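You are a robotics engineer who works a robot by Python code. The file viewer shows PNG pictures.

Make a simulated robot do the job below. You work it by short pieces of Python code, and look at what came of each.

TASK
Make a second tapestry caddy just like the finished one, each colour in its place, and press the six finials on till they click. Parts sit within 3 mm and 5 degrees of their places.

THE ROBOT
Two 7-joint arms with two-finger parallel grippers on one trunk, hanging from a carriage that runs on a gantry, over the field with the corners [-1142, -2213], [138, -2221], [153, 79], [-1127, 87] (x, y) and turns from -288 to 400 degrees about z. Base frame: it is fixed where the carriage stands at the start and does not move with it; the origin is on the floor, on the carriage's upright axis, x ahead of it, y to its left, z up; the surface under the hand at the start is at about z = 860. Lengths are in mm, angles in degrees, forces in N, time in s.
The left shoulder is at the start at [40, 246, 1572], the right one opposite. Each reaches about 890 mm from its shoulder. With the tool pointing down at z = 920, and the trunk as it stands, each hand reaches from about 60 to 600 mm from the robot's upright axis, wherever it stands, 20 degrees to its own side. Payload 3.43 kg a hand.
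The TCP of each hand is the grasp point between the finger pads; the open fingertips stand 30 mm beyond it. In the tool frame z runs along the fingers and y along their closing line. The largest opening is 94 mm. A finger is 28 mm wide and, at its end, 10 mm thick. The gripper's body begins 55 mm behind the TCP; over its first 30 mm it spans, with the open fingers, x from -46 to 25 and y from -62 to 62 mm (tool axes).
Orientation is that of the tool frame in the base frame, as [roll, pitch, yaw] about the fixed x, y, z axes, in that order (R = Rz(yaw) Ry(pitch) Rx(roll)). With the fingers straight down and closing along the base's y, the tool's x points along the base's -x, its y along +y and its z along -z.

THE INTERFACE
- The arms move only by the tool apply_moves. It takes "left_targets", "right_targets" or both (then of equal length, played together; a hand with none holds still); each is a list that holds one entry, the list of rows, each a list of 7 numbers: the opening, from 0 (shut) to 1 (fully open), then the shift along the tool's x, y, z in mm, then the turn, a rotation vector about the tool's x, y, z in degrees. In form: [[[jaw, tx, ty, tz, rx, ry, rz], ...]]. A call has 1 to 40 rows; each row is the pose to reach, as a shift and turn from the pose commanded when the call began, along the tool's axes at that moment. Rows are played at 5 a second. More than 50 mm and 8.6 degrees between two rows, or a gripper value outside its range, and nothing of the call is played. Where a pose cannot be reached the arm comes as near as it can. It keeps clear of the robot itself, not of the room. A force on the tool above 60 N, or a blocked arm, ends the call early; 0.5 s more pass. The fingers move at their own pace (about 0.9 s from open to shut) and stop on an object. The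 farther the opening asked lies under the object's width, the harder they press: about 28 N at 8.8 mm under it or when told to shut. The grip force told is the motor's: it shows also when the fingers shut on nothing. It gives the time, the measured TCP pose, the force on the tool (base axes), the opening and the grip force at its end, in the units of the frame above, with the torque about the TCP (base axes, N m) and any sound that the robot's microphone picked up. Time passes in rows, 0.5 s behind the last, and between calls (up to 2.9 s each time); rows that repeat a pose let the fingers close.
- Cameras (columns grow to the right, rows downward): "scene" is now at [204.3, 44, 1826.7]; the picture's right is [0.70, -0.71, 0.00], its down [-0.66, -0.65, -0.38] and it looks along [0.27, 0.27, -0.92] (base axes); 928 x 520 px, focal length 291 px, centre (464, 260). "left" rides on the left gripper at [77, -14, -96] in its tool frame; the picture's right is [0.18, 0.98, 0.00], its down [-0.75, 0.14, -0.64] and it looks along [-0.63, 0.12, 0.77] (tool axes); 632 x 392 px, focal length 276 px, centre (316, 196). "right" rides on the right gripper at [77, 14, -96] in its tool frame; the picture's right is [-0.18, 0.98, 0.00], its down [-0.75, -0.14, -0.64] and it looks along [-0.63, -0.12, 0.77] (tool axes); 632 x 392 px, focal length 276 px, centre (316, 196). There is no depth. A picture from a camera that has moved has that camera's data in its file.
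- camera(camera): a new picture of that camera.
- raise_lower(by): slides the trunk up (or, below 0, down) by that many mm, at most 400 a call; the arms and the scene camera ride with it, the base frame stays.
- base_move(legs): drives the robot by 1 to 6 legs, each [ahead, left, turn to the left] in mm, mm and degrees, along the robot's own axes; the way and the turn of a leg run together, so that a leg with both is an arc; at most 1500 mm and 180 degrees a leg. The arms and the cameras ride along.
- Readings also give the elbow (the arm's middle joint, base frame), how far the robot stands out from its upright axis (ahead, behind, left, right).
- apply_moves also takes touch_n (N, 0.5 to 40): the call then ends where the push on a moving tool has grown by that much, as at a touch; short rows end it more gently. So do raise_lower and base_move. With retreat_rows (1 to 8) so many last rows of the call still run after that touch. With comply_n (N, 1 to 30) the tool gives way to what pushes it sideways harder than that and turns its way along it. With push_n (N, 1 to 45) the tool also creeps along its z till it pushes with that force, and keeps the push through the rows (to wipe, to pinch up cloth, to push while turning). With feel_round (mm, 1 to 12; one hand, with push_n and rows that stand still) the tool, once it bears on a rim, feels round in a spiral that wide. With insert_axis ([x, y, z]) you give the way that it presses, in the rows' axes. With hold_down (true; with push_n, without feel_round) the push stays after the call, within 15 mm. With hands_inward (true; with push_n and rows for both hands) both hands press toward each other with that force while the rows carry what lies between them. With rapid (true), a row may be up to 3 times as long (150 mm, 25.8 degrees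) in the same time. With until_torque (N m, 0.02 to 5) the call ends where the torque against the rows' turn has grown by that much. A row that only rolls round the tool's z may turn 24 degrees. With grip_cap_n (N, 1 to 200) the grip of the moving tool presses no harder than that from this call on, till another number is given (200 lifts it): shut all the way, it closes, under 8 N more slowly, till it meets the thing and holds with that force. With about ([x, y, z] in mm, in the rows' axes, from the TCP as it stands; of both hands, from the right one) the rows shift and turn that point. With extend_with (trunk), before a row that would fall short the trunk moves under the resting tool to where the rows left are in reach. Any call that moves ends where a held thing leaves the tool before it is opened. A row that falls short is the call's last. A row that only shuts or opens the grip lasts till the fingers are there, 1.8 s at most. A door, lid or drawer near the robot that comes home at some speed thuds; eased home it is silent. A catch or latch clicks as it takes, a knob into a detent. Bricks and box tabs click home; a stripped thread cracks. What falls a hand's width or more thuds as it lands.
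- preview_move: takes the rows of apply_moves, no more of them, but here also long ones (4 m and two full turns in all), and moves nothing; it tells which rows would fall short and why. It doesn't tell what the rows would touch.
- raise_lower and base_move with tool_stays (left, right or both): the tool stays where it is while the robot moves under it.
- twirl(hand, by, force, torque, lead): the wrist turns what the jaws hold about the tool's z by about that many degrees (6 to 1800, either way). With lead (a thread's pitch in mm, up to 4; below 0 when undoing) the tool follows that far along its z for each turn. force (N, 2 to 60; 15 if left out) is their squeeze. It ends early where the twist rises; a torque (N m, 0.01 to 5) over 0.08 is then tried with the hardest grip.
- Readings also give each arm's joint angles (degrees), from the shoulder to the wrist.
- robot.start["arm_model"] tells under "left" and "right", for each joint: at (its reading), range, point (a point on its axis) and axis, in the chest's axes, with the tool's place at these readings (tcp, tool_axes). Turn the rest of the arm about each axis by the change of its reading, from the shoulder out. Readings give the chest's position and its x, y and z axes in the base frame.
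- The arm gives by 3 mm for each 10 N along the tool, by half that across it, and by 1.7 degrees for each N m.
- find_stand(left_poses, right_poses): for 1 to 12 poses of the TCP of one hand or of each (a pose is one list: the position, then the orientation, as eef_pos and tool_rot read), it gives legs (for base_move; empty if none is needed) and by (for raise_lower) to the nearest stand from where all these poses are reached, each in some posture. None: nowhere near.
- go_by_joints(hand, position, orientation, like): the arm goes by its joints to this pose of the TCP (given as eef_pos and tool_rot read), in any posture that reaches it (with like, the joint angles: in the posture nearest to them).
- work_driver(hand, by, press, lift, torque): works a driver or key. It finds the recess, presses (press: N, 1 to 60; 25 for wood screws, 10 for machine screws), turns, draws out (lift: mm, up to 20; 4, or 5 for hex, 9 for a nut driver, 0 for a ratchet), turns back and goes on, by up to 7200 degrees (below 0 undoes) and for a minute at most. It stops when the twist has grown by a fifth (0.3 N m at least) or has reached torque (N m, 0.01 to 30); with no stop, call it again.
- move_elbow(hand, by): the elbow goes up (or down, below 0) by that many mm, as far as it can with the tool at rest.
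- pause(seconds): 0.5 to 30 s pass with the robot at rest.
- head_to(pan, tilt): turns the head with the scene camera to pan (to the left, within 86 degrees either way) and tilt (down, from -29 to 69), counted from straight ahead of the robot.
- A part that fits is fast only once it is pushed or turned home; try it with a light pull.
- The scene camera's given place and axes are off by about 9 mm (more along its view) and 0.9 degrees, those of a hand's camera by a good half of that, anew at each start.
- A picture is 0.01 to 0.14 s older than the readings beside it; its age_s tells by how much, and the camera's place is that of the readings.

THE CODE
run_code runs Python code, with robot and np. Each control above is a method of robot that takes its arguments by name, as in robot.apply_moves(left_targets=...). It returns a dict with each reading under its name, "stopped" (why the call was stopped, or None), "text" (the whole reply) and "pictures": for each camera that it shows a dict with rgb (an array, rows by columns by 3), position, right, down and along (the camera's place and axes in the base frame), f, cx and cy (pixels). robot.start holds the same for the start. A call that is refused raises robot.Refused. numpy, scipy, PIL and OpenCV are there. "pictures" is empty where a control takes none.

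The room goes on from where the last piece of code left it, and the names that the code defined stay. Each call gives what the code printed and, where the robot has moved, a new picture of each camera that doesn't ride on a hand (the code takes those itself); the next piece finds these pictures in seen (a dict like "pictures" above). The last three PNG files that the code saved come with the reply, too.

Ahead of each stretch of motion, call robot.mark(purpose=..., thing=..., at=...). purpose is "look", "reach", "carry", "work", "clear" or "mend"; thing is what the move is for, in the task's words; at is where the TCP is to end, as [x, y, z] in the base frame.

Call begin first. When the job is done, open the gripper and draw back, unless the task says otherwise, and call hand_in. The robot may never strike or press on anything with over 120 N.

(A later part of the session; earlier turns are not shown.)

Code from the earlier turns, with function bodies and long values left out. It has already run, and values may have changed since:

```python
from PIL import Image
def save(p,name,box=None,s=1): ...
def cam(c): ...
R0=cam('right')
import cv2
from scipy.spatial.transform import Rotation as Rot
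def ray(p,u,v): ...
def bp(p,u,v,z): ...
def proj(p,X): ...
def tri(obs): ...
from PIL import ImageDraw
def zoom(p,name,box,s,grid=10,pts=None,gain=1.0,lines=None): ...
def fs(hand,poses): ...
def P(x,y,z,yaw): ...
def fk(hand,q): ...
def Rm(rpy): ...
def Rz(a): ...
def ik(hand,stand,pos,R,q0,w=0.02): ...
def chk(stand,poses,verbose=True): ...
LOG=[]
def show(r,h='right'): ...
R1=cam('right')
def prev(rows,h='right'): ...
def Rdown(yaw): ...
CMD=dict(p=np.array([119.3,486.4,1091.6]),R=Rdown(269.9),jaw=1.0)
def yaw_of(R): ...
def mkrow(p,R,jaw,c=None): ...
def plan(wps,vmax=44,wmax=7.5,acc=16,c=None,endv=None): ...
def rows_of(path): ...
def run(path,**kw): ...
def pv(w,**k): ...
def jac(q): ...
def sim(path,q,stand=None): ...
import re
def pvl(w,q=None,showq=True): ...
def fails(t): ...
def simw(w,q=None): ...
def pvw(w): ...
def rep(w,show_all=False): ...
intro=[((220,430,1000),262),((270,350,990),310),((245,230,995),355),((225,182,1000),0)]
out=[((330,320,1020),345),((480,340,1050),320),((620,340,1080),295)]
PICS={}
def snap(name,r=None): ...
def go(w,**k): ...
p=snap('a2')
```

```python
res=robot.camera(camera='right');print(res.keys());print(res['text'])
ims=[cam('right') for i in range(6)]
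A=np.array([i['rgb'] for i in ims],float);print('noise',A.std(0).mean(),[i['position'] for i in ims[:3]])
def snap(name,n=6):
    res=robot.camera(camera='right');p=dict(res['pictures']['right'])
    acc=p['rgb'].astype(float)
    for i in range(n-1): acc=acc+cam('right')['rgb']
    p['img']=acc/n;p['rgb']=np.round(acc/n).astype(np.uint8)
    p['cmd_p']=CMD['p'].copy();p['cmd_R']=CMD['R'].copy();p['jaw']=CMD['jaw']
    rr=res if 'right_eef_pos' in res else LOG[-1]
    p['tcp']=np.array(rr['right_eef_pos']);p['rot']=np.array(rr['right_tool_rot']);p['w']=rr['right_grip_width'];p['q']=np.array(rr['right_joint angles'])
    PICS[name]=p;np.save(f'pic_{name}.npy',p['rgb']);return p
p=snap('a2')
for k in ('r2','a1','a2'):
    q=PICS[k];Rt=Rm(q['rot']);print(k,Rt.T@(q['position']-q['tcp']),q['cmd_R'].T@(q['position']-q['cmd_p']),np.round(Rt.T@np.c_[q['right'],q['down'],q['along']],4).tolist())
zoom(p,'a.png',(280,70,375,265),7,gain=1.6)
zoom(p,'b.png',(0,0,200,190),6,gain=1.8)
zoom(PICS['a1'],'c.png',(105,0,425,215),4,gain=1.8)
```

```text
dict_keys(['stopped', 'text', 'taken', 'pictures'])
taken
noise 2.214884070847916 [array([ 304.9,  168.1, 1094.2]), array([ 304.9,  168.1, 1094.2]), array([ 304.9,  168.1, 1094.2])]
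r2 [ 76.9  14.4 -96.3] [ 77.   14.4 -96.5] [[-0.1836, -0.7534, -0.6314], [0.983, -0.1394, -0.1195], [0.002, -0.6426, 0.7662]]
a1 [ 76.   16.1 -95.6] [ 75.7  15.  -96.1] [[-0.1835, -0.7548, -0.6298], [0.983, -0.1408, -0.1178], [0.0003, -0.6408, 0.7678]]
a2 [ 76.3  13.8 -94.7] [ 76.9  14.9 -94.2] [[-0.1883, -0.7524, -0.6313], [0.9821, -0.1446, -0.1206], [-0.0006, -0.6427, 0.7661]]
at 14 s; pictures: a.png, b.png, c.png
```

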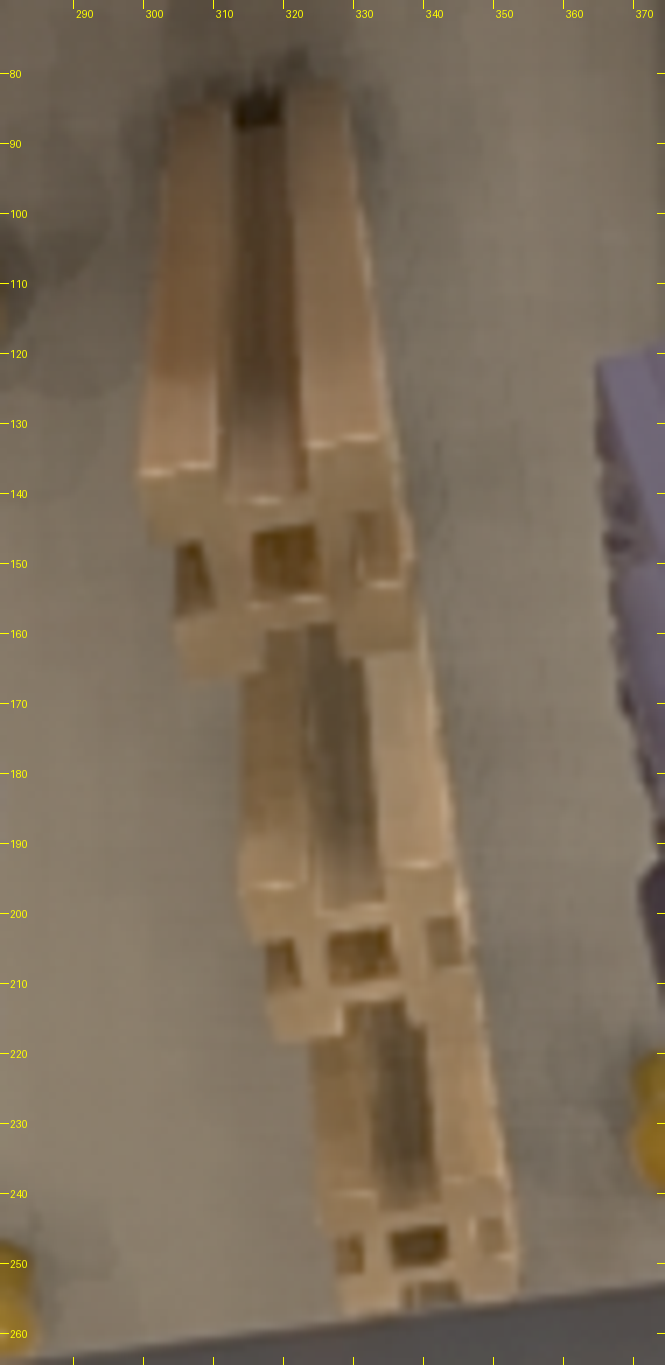

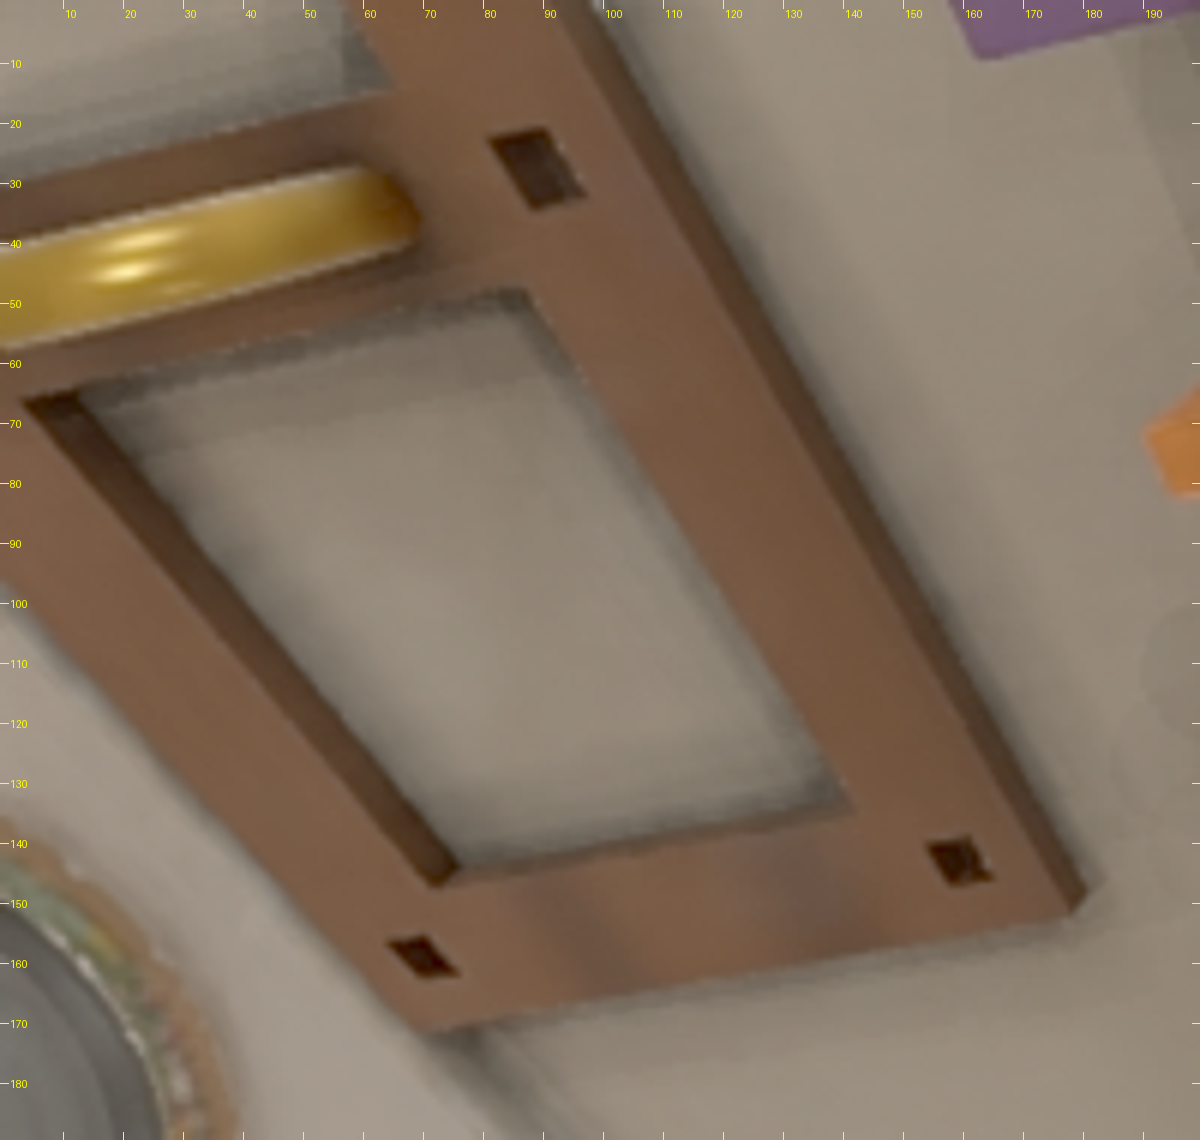

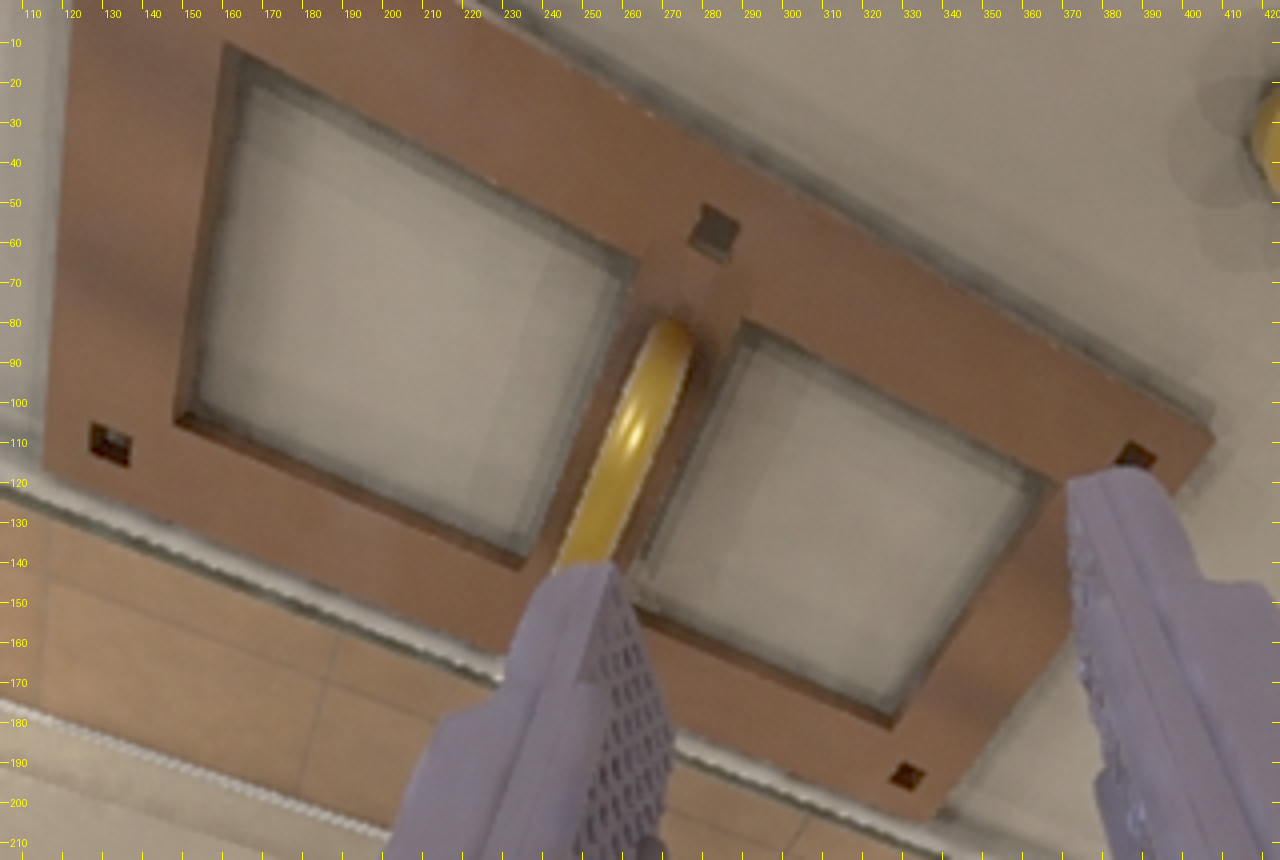

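```python
from scipy.ndimage import map_coordinates, gaussian_filter
F=275.6;CX=316.;CY=196.
# nominal mount from the mean of the given data
PICS['r0']=dict(R0,cmd_p=np.array([462.4,30.0,1170.8]),cmd_R=Rdown(180.05),w=94.1,tcp=np.array(robot.start['right_eef_pos']),rot=np.array(robot.start['right_tool_rot']))
PICS['r1']=dict(R1,cmd_p=np.array([119.3,486.4,1171.5]),cmd_R=Rdown(269.9),w=94.1,tcp=np.array(LOG[0]['right_eef_pos']),rot=np.array(LOG[0]['right_tool_rot']))
Ms=[PICS[k]['cmd_R'].T@np.c_[PICS[k]['right'],PICS[k]['down'],PICS[k]['along']] for k in ('r0','r1','r2','a1','a2')]
RM0=Rot.from_matrix(Ms).mean().as_matrix();TM0=np.array([77,14.4,-96.])
print(np.round(RM0,4).tolist())
X=np.zeros(6)
def camof(tp,tR,X,dp=np.zeros(6)):
    tR=Rot.from_rotvec(np.radians(dp[3:])).as_matrix()@tR;tp=tp+dp[:3]
    Rc=tR@Rot.from_rotvec(np.radians(X[3:6])).as_matrix()@RM0
    return dict(position=tp+tR@(TM0+X[:3]),right=Rc[:,0],down=Rc[:,1],along=Rc[:,2],f=F*(1+(X[6] if len(X)>6 else 0)),cx=CX-.5,cy=CY-.5)
zoom(PICS['r2'],'a.png',(0,0,320,110),5,gain=1.8)
zoom(PICS['r1'],'b.png',(0,0,320,110),5,gain=1.8)
zoom(PICS['r0'],'c.png',(385,0,545,100),9,gain=1.8)
```

```text
[[-0.1847, -0.7535, -0.6309], [0.9828, -0.1414, -0.1188], [0.0003, -0.642, 0.7667]]
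at 14 s; pictures: a.png, b.png, c.png
```

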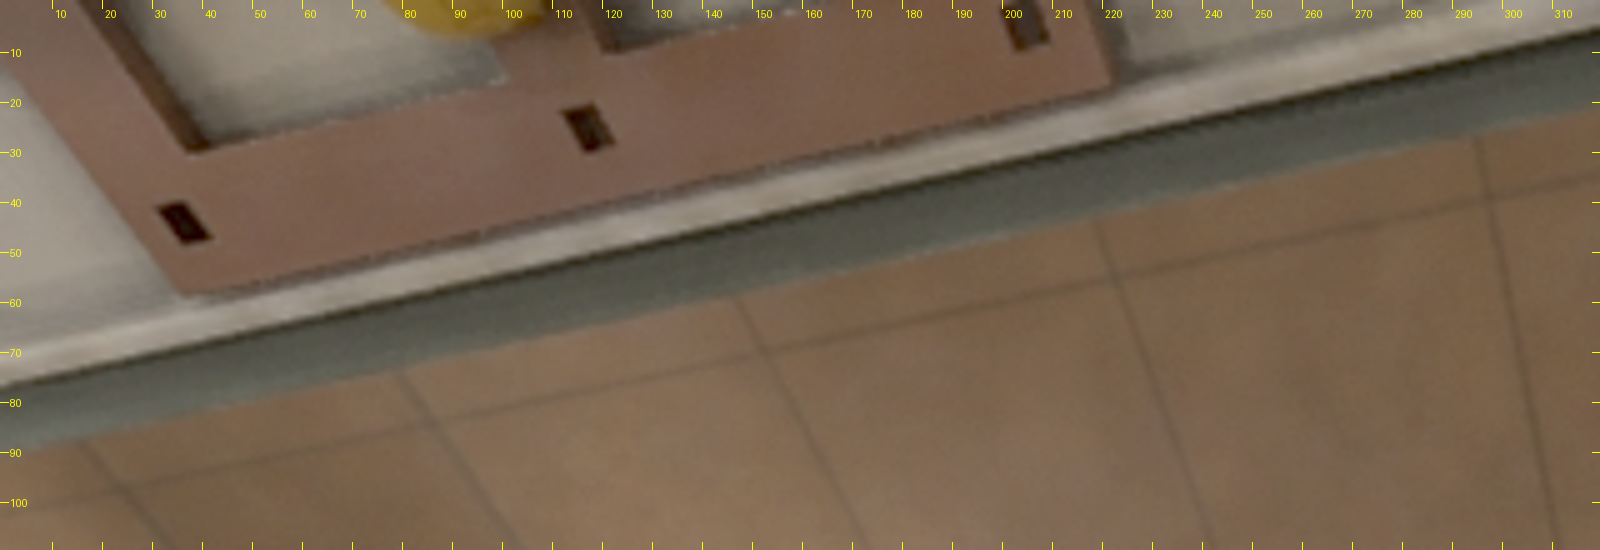

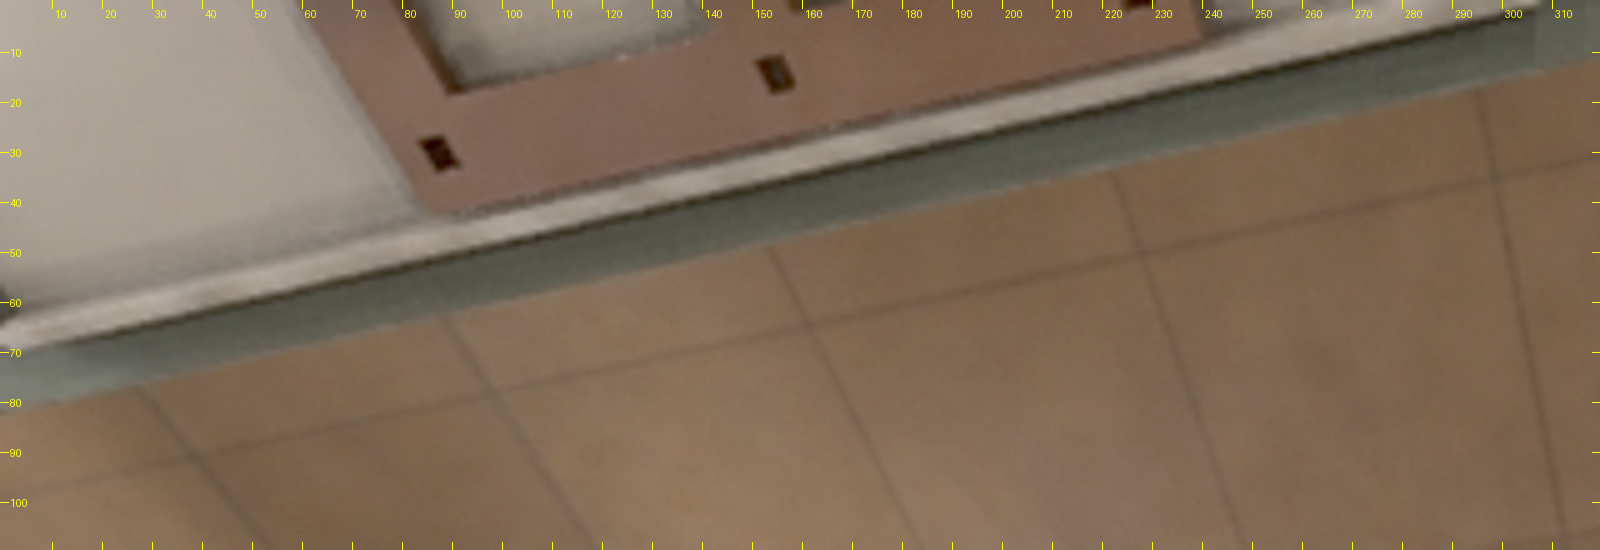

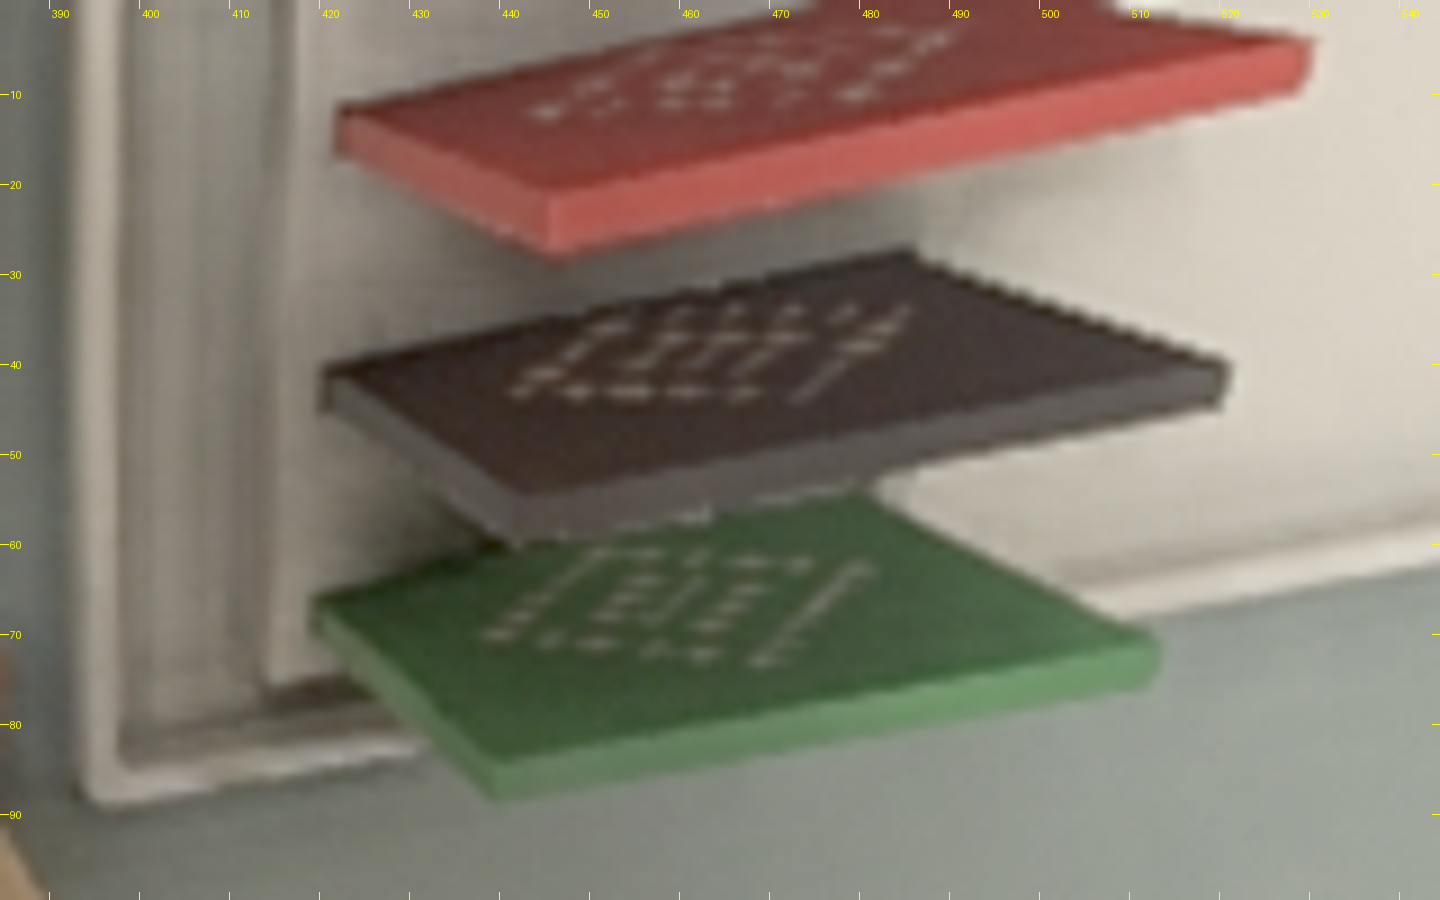

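```python
BODY=np.array([(55,400),(57,374),(112,284),(535,232),(545,238),(612,328),(640,340),(640,400)],np.int32)
def box_hit(o,P,c,R,h):
    """is the segment from o to each point of P blocked by the box?"""
    ol=(o-c)@R;d=(P-o)@R
    with np.errstate(divide='ignore',invalid='ignore'):
        t1=(-h-ol)/d;t2=(h-ol)/d
    tn=np.nanmax(np.minimum(t1,t2),1);tf=np.nanmin(np.maximum(t1,t2),1)
    L=np.linalg.norm(d,axis=1)
    return (tn<tf)&(tf>0)&(tn<1-0.6/L)&((np.minimum(tf,1)-tn)*L>0.25)
def gmask(p):
    if 'mask' in p: return p['mask']
    m=np.zeros((392,632),np.uint8);cv2.fillPoly(m,[BODY],1)
    c=camof(np.zeros(3),np.eye(3),X);w=p['w']/2
    for s in (-1,1):
        for (x0,x1,y0,y1,z0,z1) in [(-15.5,15.5,w-.3,w+11.5,-55,31.5),(-15.5,15.5,w-.3,w+21,-55,10),(-17,19,w,w+27,-56,-38)]:
            pts=np.array([[x,s*y,z] for x in(x0,x1) for y in(y0,y1) for z in (z0,z1)])
            cv2.fillConvexPoly(m,cv2.convexHull(np.round(proj(c,pts)).astype(np.int32)),1)
    return cv2.dilate(m,np.ones((3,3),np.uint8))
def limg(p):
    if 'L' not in p:
        a=p.get('img',p['rgb']).astype(float)
        p['L']=gaussian_filter(a,(0.5,0.5,0))
    return p['L']
class Fit:
    def __init__(s): s.v={};s.mu={};s.sg={};s.items=[];s.extra=[]
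    def add(s,name,val,sig,mu=None):
        val=np.atleast_1d(np.array(val,float));s.v[name]=val.copy();s.mu[name]=val.copy() if mu is None else np.atleast_1d(np.array(mu,float));s.sg[name]=np.broadcast_to(np.array(sig,float),val.shape).copy()
    def view(s,k,sp=.4,sr=.06):
        if 'dp_'+k not in s.v: s.add('dp_'+k,np.zeros(6),[sp]*3+[sr]*3)
    def cam(s,k,v=None):
        v=v or s.v;p=PICS[k];return camof(p['cmd_p'],p['cmd_R'],v['X'],v['dp_'+k])
    def tool(s,k,v=None):
        v=v or s.v;p=PICS[k];d=v['dp_'+k];return p['cmd_p']+d[:3],Rot.from_rotvec(np.radians(d[3:])).as_matrix()@p['cmd_R']
    def item(s,k,fn,occ=None,w=1.,tag=''):
        s.view(k);s.items.append(dict(k=k,fn=fn,occ=occ,w=w,tag=tag))
    def measure(s,rad=2.5,thr=2.0,step=1.5,end=1.5):
        for it in s.items:
            p=PICS[it['k']];c=s.cam(it['k']);S=np.array(it['fn'](s.v,c));L=limg(p);m=gmask(p)
            idx=[];P3=[];N=[];T=[]
            for i,(a,b) in enumerate(S):
                if min((a-c['position'])@c['along'],(b-c['position'])@c['along'])<10: continue
                ua,ub=proj(c,[a,b]);l=np.linalg.norm(ub-ua)
                e=it.get('end',end)
                if l<2*e+.3 and e>0: continue
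                if l<1e-3: continue
                n=max(1,int((l-2*e)/step));ts=(e+(np.arange(n)+.5)*(l-2*e)/n)/l
                t=(ub-ua)/l
                for tt in ts: idx.append(i);P3.append(a+(b-a)*tt);T.append(t);N.append([-t[1],t[0]])
            if not idx: it.update(idx=np.zeros(0,int),uv=np.zeros((0,2)),wt=np.zeros(0));continue
            idx=np.array(idx);P3=np.array(P3);N=np.array(N);T=np.array(T);U=proj(c,P3)
            ok=(U[:,0]>2)&(U[:,0]<629)&(U[:,1]>2)&(U[:,1]<389)
            Ui=np.clip(np.round(U).astype(int),0,[631,391]);ok&=m[Ui[:,1],Ui[:,0]]==0
            if it['occ']:
                for bx in it['occ'](s.v): ok&=~box_hit(c['position'],P3,*bx)
            idx,N,T,U=idx[ok],N[ok],T[ok],U[ok]
            d=np.arange(-rad-.75,rad+.76,.25)
            prof=0
            for o in (-.7,0,.7):
                Q=U[:,None]+d[None,:,None]*N[:,None]+o*T[:,None]
                prof=prof+np.stack([map_coordinates(L[...,ch],[Q[...,1],Q[...,0]],order=1,mode='nearest') for ch in range(3)],-1)/3
            g=np.linalg.norm(prof[:,4:]-prof[:,:-4],axis=-1);dd=d[2:-2]
            g=gaussian_filter(g,(0,1.0),mode='nearest')
            pk=(g[:,1:-1]>=g[:,:-2])&(g[:,1:-1]>g[:,2:])
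            sc=np.where(pk,g[:,1:-1]*np.exp(-.5*(dd[1:-1]/(rad*.7))**2),0);j=sc.argmax(1)+1;r=np.arange(len(j))
            good=(sc.max(1)>0)&(g[r,j]>thr) if len(j) else np.zeros(0,bool)
            den=g[r,j-1]-2*g[r,j]+g[r,j+1];off=dd[j]+.25*.5*(g[r,j-1]-g[r,j+1])/np.where(den==0,-1,den)
            it.update(idx=idx[good],uv=(U+off[:,None]*N)[good],wt=np.clip(g[r,j]/10,.3,1)[good])
    def resid(s,v,it):
        c=s.cam(it['k'],v);S=np.array(it['fn'](v,c))[it['idx']]
        a=proj(c,S[:,0]);b=proj(c,S[:,1]);t=b-a;t/=np.linalg.norm(t,axis=1)[:,None]
        d=it['uv']-a;return d[:,1]*t[:,0]-d[:,0]*t[:,1]
    def solve(s,sig=.6,fs=.5,iters=6):
        names=[n for n in s.v];free={n:s.sg[n]>0 for n in names}
        def unpack(x):
            v={};i=0
            for n in names:
                a=s.v[n].copy();k=free[n].sum();a[free[n]]=x[i:i+k];i+=k;v[n]=a
            return v
        x=np.concatenate([s.v[n][free[n]] for n in names]);mu=np.concatenate([s.mu[n][free[n]] for n in names]);sg=np.concatenate([s.sg[n][free[n]] for n in names])
        own=sum([[n]*int(free[n].sum()) for n in names],[])
        its=[it for it in s.items if len(it['idx'])]
        class Rec(dict):
            def __getitem__(d,k): d.used.add(k);return dict.__getitem__(d,k)
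        for it in its:
            v=Rec(unpack(x));v.used=set();s.resid(v,it);it['used']=v.used
        for _ in range(iters):
            v=unpack(x);H=np.diag(1/sg**2);gr=(x-mu)/sg**2
            vs=[]
            for j in range(len(x)):
                xx=x.copy();h=min(.01,sg[j]*.1);xx[j]+=h;vs.append((unpack(xx),h))
            for it in its:
                r=s.resid(v,it);cols=[j for j in range(len(x)) if own[j] in it['used']]
                J=np.array([(s.resid(vs[j][0],it)-r)/vs[j][1] for j in cols]).T
                cnt=np.bincount(it['idx'])[it['idx']]
                w=it['w']*it['wt']/(1+(r/fs)**2)/sig**2/np.sqrt(1+cnt/8)
                if cols: H[np.ix_(cols,cols)]+=J.T@(J*w[:,None]);gr[cols]+=J.T@(w*r)
            for fn in s.extra:
                r=np.ravel(fn(v));J=np.array([(np.ravel(fn(vv))-r)/h for vv,h in vs]).T;H+=J.T@J;gr+=J.T@r
            dx=-np.linalg.solve(H,gr);x=x+dx
            if np.abs(dx).max()<.005:break
        s.v=unpack(x);sd=np.sqrt(np.diag(np.linalg.inv(H)));s.sd={n:sd[[j for j in range(len(x)) if own[j]==n]] for n in names}
    def run(s,rads=(3,2,1.5,1.2)):
        for r in rads: s.measure(r);s.solve(fs=max(.35,r/4))
    def report(s,names=None,items=True):
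        for n in (names or s.v):
            if len(s.sd[n]): print(n,np.round(s.v[n],2).tolist(),'sd',np.round(s.sd[n],2).tolist())
        if items: print([(it['k'],it['tag'],len(it['idx']),round(float(np.median(np.abs(s.resid(s.v,it)))),2) if len(it['idx']) else None) for it in s.items])
    def draw(s,k,name,box=(0,0,632,392),sc=2,gain=1.6,lines=True):
        c=s.cam(k);x0,y0,x1,y1=box
        zoom(PICS[k],name,box,sc,grid=20 if sc<5 else 10,gain=gain);im=Image.open(name);d=ImageDraw.Draw(im)
        tr=lambda u:((u[0]-x0+.5)*sc,(u[1]-y0+.5)*sc)
        for it in s.items:
            if it['k']!=k: continue
            S=np.array(it['fn'](s.v,c))
            if 'idx' in it:
                if len(it['idx']):
                    SS=S[it['idx']];a=proj(c,SS[:,0]);b=proj(c,SS[:,1]);t=b-a;t/=np.linalg.norm(t,axis=1)[:,None]
                    f=a+t*((it['uv']-a)*t).sum(1)[:,None]
                    for u,uf in zip(it['uv'],f):
                        x,y=tr(uf);d.rectangle([x-.5,y-.5,x+.5,y+.5],fill=(0,255,0))
                        if np.linalg.norm(u-uf)>.5: x,y=tr(u);d.rectangle([x-.5,y-.5,x+.5,y+.5],fill=(255,0,0))
            else:
                for a,b in S: d.line([tr(proj(c,a)),tr(proj(c,b))],fill=(0,255,0))
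        im.save(name)
def rect(cx,cy,hx,hy,z):
    P=[(cx-hx,cy-hy,z),(cx+hx,cy-hy,z),(cx+hx,cy+hy,z),(cx-hx,cy+hy,z)]
    return [(P[i],P[(i+1)%4]) for i in range(4)]
def place(S,pose):
    R=Rz(pose[3]) if len(pose)==4 else Rot.from_euler('zyx',[0,pose[5],pose[4]],degrees=True).as_matrix()@Rz(pose[3])
    return np.array(S,float)@R.T+pose[:3]
def frame_local(d):
    px,py,hh,ox,oy,wx0,wx1,wy=d[:8]
    S=[]
    for i in(-1,0,1):
        for j in(-1,1): S+=rect(i*px,j*py/2,hh,hh,0)
    S+=rect(0,0,ox,oy,0)
    for i in(-1,1): S+=rect(i*(wx0+wx1)/2,0,(wx1-wx0)/2,wy,0)
    return S
ft=Fit();ft.add('X',np.zeros(6),[3,3,3,.4,.4,.4]);ft.add('fr',[308,378,870,0],[20,20,10,3]);ft.add('fd',[90,90,3.5,102,57,10,78,33],[2,2,1,3,3,3,3,3])
pts={'a1':[((0,-1),(283,57.5)),((-1,-1),(388,113.5)),((-1,1),(331.5,193.5)),((1,1),(131.8,110.5))],
     'a2':[((0,-1),(88.7,27.5)),((-1,-1),(159.3,143)),((-1,1),(70,159))],
     'r1':[((1,1),(87.4,30.2)),((0,1),(154.7,14.5))],'r2':[((1,1),(36.4,44)),((0,1),(117.2,25)),((-1,1),(204.5,4.7))]}
for k in pts: ft.view(k)
def ptres(v):
    return np.concatenate([(proj(ft.cam(k,v),place([(i*v['fd'][0],j*v['fd'][1]/2,0)],v['fr']))[0]-uv)/.4 for k in pts for (i,j),uv in pts[k]])
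ft.extra=[ptres];ft.solve();ft.report();print(ptres(ft.v)*.4)
for k in pts: ft.item(k,lambda v,c:place(frame_local(v['fd']),v['fr']),tag='frame')
ft.draw('a1','a.png',(100,0,420,220),4);ft.draw('a2','b.png',(0,0,200,190),5)
```

```text
X [-4.09, -0.43, 0.55, -0.14, 0.34, 0.6] sd [1.05, 1.01, 2.87, 0.14, 0.22, 0.2]
fr [300.8, 372.52, 876.08, -0.78] sd [0.62, 0.55, 3.02, 0.22]
fd [90.23, 90.61, 3.5, 102.0, 57.0, 10.0, 78.0, 33.0] sd [0.35, 0.48, 1.0, 3.0, 3.0, 3.0, 3.0, 3.0]
dp_a1 [-0.02, 0.31, 0.13, 0.01, -0.0, -0.02] sd [0.38, 0.38, 0.37, 0.06, 0.06, 0.06]
dp_a2 [0.03, -0.16, -0.14, -0.01, 0.0, -0.01] sd [0.39, 0.39, 0.37, 0.06, 0.06, 0.06]
dp_r1 [0.07, -0.08, 0.03, -0.01, -0.01, 0.0] sd [0.37, 0.36, 0.39, 0.06, 0.05, 0.06]
dp_r2 [-0.08, -0.07, -0.03, -0.0, 0.01, 0.02] sd [0.37, 0.35, 0.38, 0.06, 0.05, 0.05]
[]
[ 0.1 -0.4 -0.1  0.9 -0.1 -0.5 -0.1  0.3  0.1  0.   0.1 -0.  -0.2 -0.1  0.   0.1 -0.1 -0.2  0.1  0.2 -0.   0.1 -0.  -0.3]
at 14 s; pictures: a.png, b.png
```

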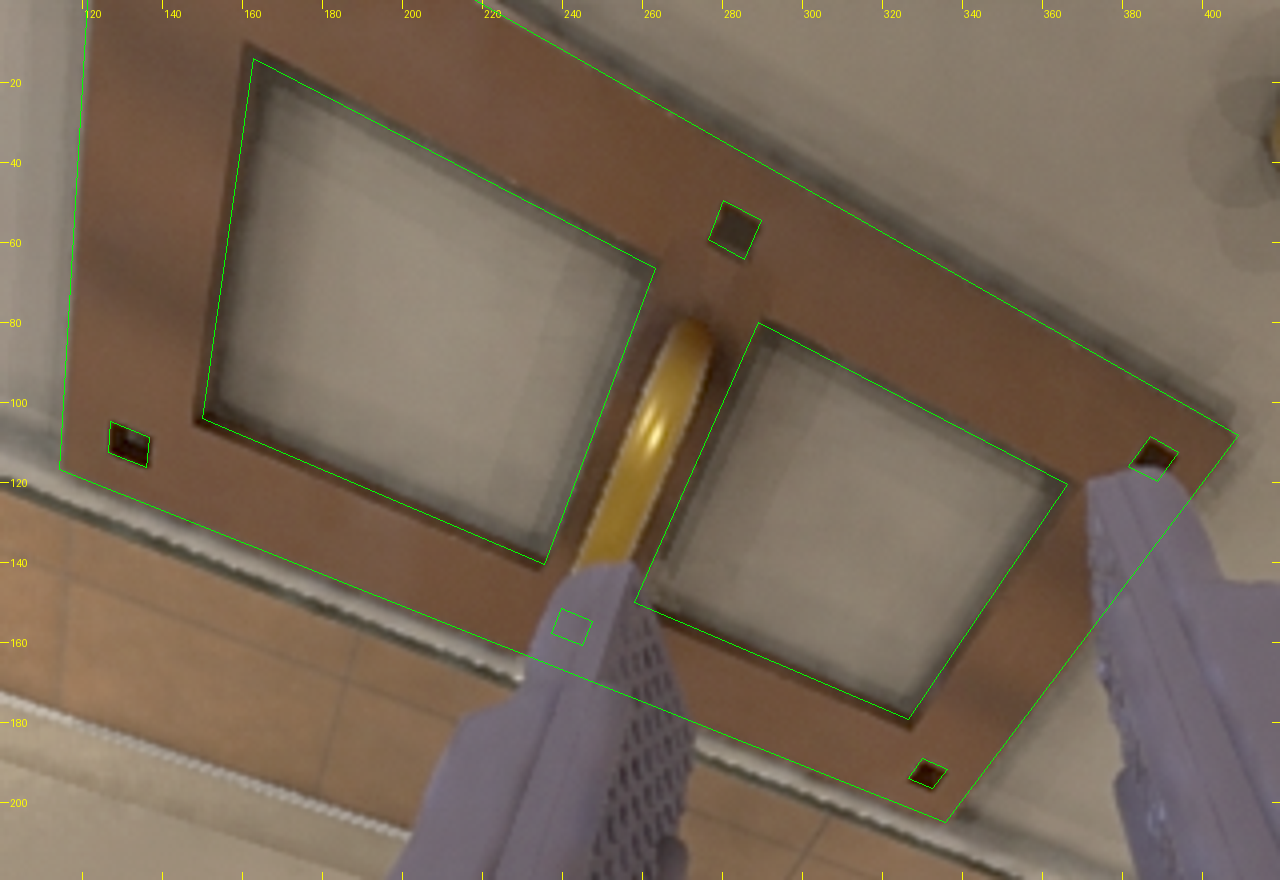

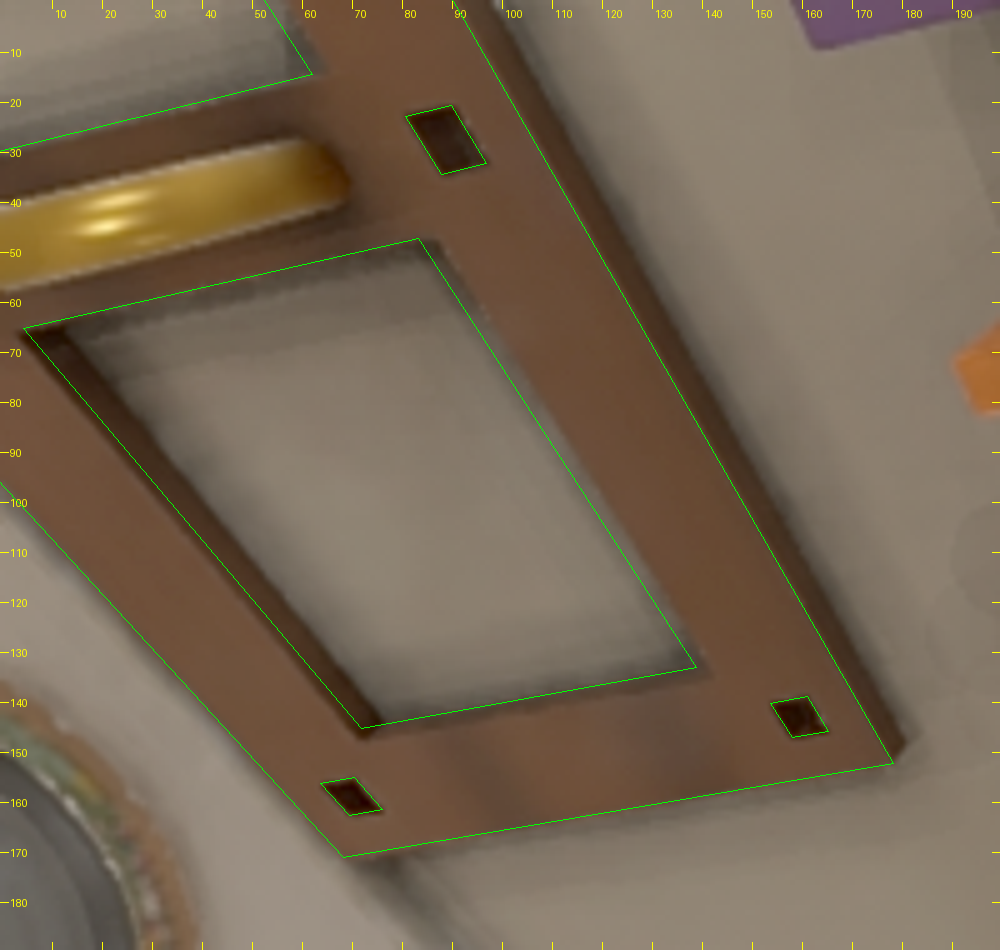

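```python
ft.extra=[];ft.v['fd'][5:8]=[11,79,34.5];ft.run((2,1.5,1.2));ft.report(['X','fr','fd'])
c=ft.cam('a2')
for z in (945,950,955):
    T=[bp(c,u,v,z) for u,v in [(299.3,137.3),(333.8,131.5),(339,162.3),(305.5,167.7)]];print(z,np.array(T),np.linalg.norm(T[0]-T[1]),np.linalg.norm(T[1]-T[2]))
for z in (865,868,871):
    T=[bp(c,u,v,z) for u,v in [(303.3,84.8),(328.7,81.8)]];print(z,np.array(T),np.linalg.norm(T[0]-T[1]))
# fingers drawn with the present mount
def fingers_local(w,z1=30):
    S=[]
    for s in(-1,1):
        y=s*w/2
        S+=[((14,y,-30),(14,y,z1)),((-14,y,-30),(-14,y,z1)),((14,y,z1),(-14,y,z1)),((14,y,z1),(14,y+s*10,z1))]
    return np.array(S,float)
c0=camof(np.zeros(3),np.eye(3),ft.v['X'])
zoom(PICS['a2'],'a.png',(180,100,460,290),5,gain=1.6,lines=[proj(c0,s) for s in fingers_local(47.7)])
zoom(PICS['r0'],'b.png',(120,90,560,290),3,gain=1.6,lines=[proj(c0,s) for s in fingers_local(94)])
```

```text
X [-3.85, -1.05, 0.54, -0.23, 0.6, 0.26] sd [0.79, 0.78, 2.87, 0.09, 0.11, 0.17]
fr [300.86, 372.02, 875.89, -0.51] sd [0.47, 0.44, 2.95, 0.17]
fd [90.2, 90.03, 3.67, 102.01, 56.97, 12.06, 80.19, 35.09] sd [0.26, 0.33, 0.05, 0.28, 0.18, 0.08, 0.23, 0.12]
[('a1', 'frame', 749, 0.14), ('a2', 'frame', 583, 0.13), ('r1', 'frame', 200, 0.12), ('r2', 'frame', 306, 0.11)]
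945 [[226.6 193.5 945. ]
 [226.4 172.6 945. ]
 [204.6 172.5 945. ]
 [204.6 194.5 945. ]] 20.883683159506035 21.85103468441151
950 [[229.1 192.7 950. ]
 [228.9 172.5 950. ]
 [207.8 172.5 950. ]
 [207.9 193.7 950. ]] 20.187971068617305 21.123096565820877
955 [[231.6 191.9 955. ]
 [231.4 172.4 955. ]
 [211.  172.4 955. ]
 [211.1 192.8 955. ]] 19.492258977728575 20.395158447230244
865 [[232.1 192.5 865. ]
 [230.5 171.8 865. ]] 20.68486661962572
868 [[233.  192.2 868. ]
 [231.4 171.8 868. ]] 20.415167840278915
871 [[233.9 191.9 871. ]
 [232.3 171.8 871. ]] 20.145469060932115
at 14 s; pictures: a.png, b.png
```

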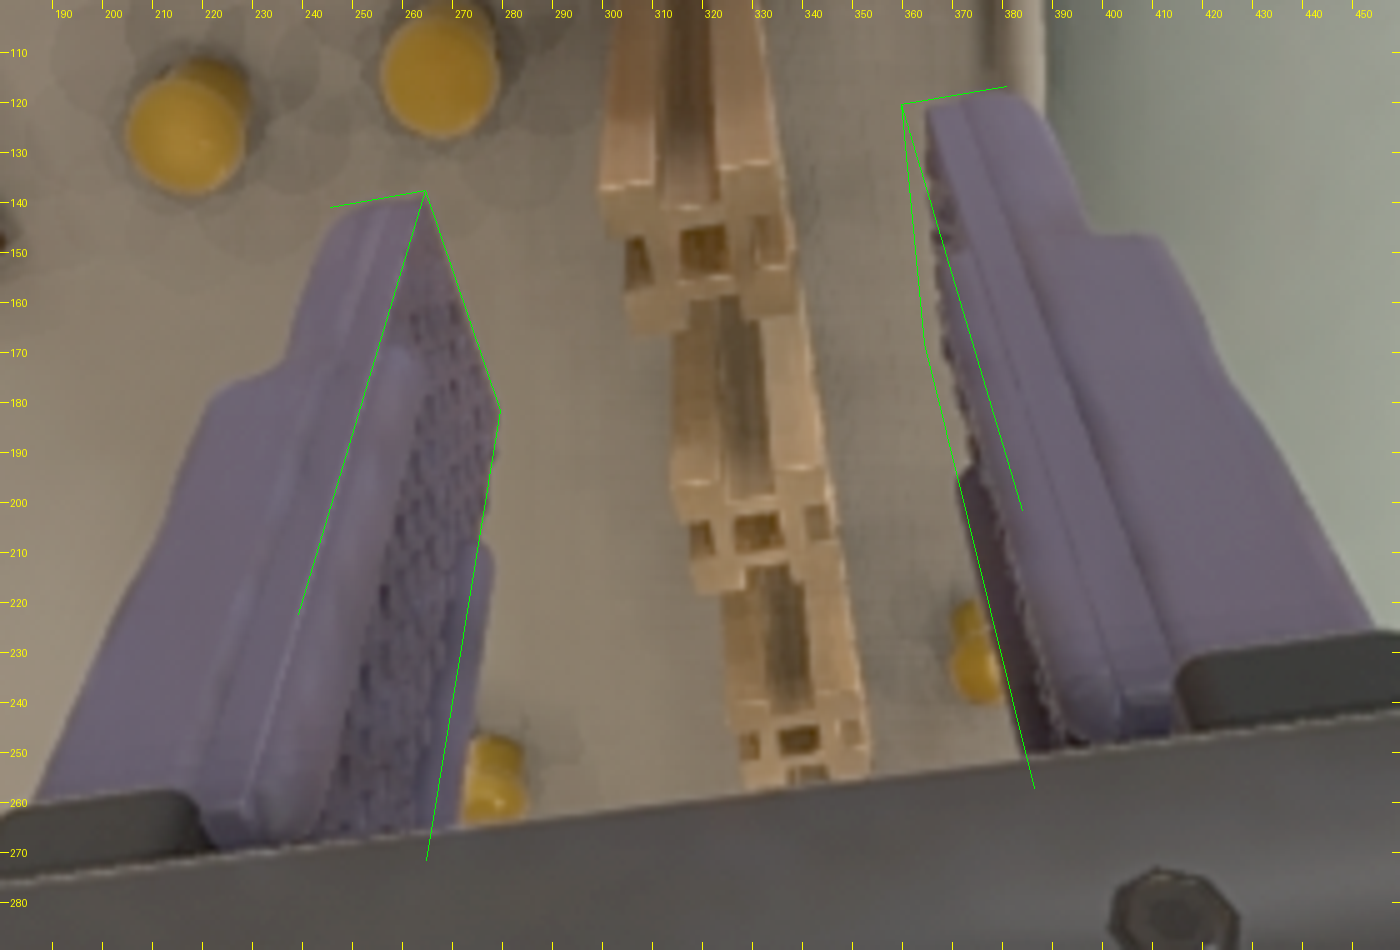

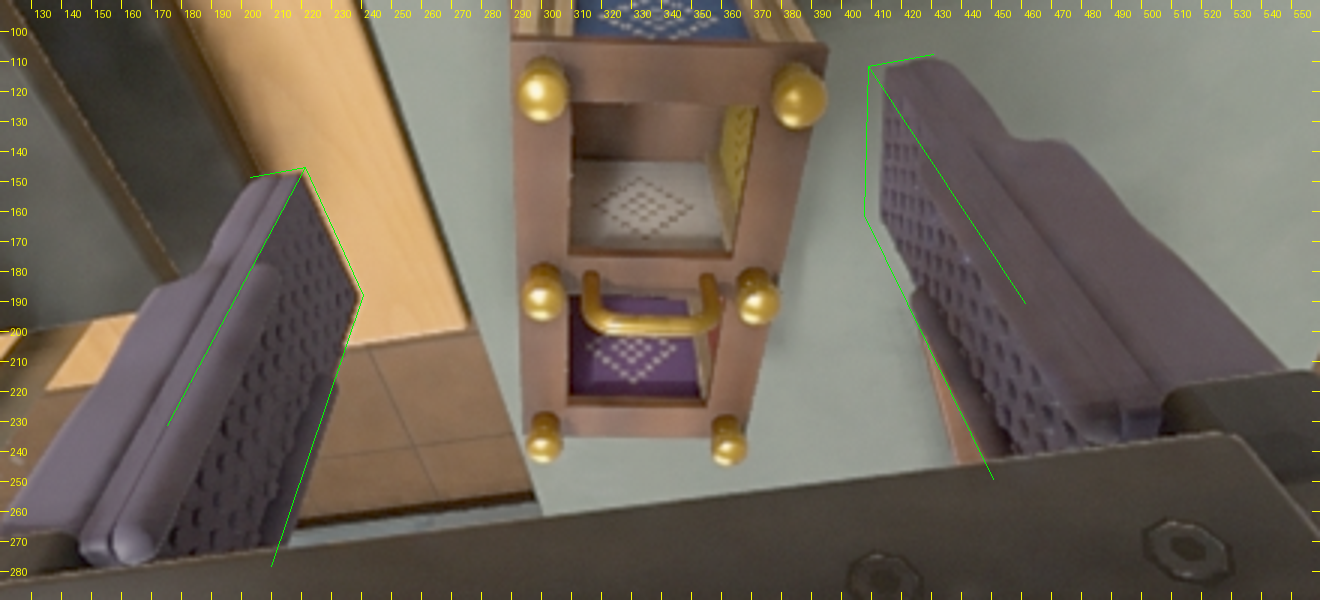

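```python
def post_prof(d):
    a,g,c,h=d[:4]
    q=[(a,g),(a,a),(g,a),(g,c),(-g,c)]
    P=[]
    for k in range(4):
        R=Rz(90*k)[:2,:2];P+=[R@np.array(x) for x in q]
    return np.array(P)
def post_local(d,top=True):
    # origin at the top centre
    a,g,c,h,H=d;P=post_prof(d);S=[]
    for i in range(20):
        A,B=P[i],P[(i+1)%20]
        if top: S.append(((*A,0),(*B,0)))
        S.append(((*A,-H),(*B,-H)))
        if i%5<3: S.append(((*A,0),(*A,-H)))
    if top: S+=rect(0,0,h,h,0)
    return S
def Rof(pose): return Rz(pose[3]) if len(pose)==4 else Rot.from_euler('zyx',[0,pose[5],pose[4]],degrees=True).as_matrix()@Rz(pose[3])
def post_boxes(d,pose):
    a,g,c,h,H=d;R=Rof(pose);B=[(pose[:3]+R@[0,0,-H/2],R,np.array([c,c,H/2]))]
    for sx in(-1,1):
        for sy in(-1,1): B.append((pose[:3]+R@[sx*(a+g)/2,sy*(a+g)/2,-H/2],R,np.array([(a-g)/2,(a-g)/2,H/2])))
    return B
def sphere_sil(C,r,c,n=24):
    d=C-c['position'];L=np.linalg.norm(d);d=d/L;e1=np.cross(d,[0,0,1.]);e1/=np.linalg.norm(e1);e2=np.cross(d,e1)
    rr=r*np.sqrt(1-(r/L)**2);Cc=C-d*r*r/L;t=np.arange(n)*2*np.pi/n
    u=np.cos(t)[:,None]*e1+np.sin(t)[:,None]*e2;w=-np.sin(t)[:,None]*e1+np.cos(t)[:,None]*e2
    return np.stack([Cc+rr*u-w*rr*.1,Cc+rr*u+w*rr*.1],1)
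def box_local(hx,hy,H):
    return rect(0,0,hx,hy,0)+rect(0,0,hx,hy,-H)+[((sx*hx,sy*hy,0),(sx*hx,sy*hy,-H)) for sx in(-1,1) for sy in(-1,1)]
ft.add('fo',[1.4],[1])
fobs=[(47.7,14,-1,(263.8,139.3)),(47.7,-14,-1,(279.3,181.5)),(47.7,14,1,(364.8,121.3)),(94.1,14,-1,(219.8,147.3)),(94.1,-14,-1,(239,188.5)),(94.1,14,1,(413.7,112)),(94.1,-14,1,(412.7,162.5))]
def fres(v):
    c=camof(np.zeros(3),np.eye(3),v['X'])
    return np.array([(proj(c,[x,s*(w/2+v['fo'][0]),30])-uv)/.8 for w,x,s,uv in fobs])
ft.extra=[fres];ft.solve();ft.report(['X','fr','fo']);print(fres(ft.v)*.8)
c=ft.cam('a2');zt=ft.v['fr'][2]-6+80
ft.add('pd',[10,3.6,5.5,3.2,80],[1,1,1,1,3])
for i,uv in enumerate([(320.2,149.5),(330.8,205.8),(339,247.3)]):
    P_=bp(c,*uv,zt);print(P_);ft.add(f'p{i}',[*P_,0],[5,5,5,5])
    ft.item('a2',lambda v,c,i=i:place(post_local(v['pd']),v[f'p{i}']),occ=lambda v:sum([post_boxes(v['pd'],v[f'p{j}']) for j in range(3)],[]),tag=f'p{i}')
ft.extra.append(lambda v:[(v['p0'][2]-v['p1'][2])/.05,(v['p0'][2]-v['p2'][2])/.05])
ft.run((2.5,1.5,1.2));ft.report(['X','fr','pd','p0','p1','p2'])
ft.draw('a2','a.png',(280,70,375,265),7)
zoom(PICS['a1'],'b.png',(400,0,632,220),5,gain=1.6)
zoom(PICS['a2'],'c.png',(150,0,370,150),6,gain=1.6)
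```

```text
X [-3.38, -1.96, 1.02, -0.26, 0.58, 0.21] sd [0.52, 0.32, 0.76, 0.08, 0.1, 0.12]
fr [301.31, 372.04, 875.96, -0.46] sd [0.33, 0.36, 0.97, 0.13]
fo [1.41] sd [0.27]
[('a1', 'frame', 749, 0.15), ('a2', 'frame', 583, 0.13), ('r1', 'frame', 200, 0.12), ('r2', 'frame', 306, 0.12)]
[[-0.3 -0.4]
 [-0.6  1.4]
 [-0.3 -0.4]
 [ 0.2 -0.6]
 [ 0.6  0.6]
 [ 0.3  0.1]
 [-0.5 -0.7]]
[219.7 182.8 950. ]
[174.2 183.5 950. ]
[129.1 183.9 950. ]
X [-3.44, -2.14, 1.03, -0.32, 0.6, 0.19] sd [0.51, 0.29, 0.75, 0.07, 0.1, 0.12]
fr [301.2, 372.05, 875.65, -0.45] sd [0.33, 0.36, 0.94, 0.13]
pd [10.66, 3.32, 6.53, 3.27, 78.54] sd [0.16, 0.08, 0.13, 0.12, 1.54]
p0 [219.55, 182.77, 950.13, -0.76] sd [1.16, 0.43, 2.0, 0.33]
p1 [174.07, 183.03, 950.13, -0.49] sd [1.77, 0.45, 2.0, 0.4]
p2 [128.8, 183.2, 950.13, -0.28] sd [2.4, 0.49, 2.0, 0.47]
[('a1', 'frame', 750, 0.17), ('a2', 'frame', 610, 0.14), ('r1', 'frame', 200, 0.12), ('r2', 'frame', 305, 0.11), ('a2', 'p0', 312, 0.19), ('a2', 'p1', 262, 0.19), ('a2', 'p2', 230, 0.2)]
at 14 s; pictures: a.png, b.png, c.png
```

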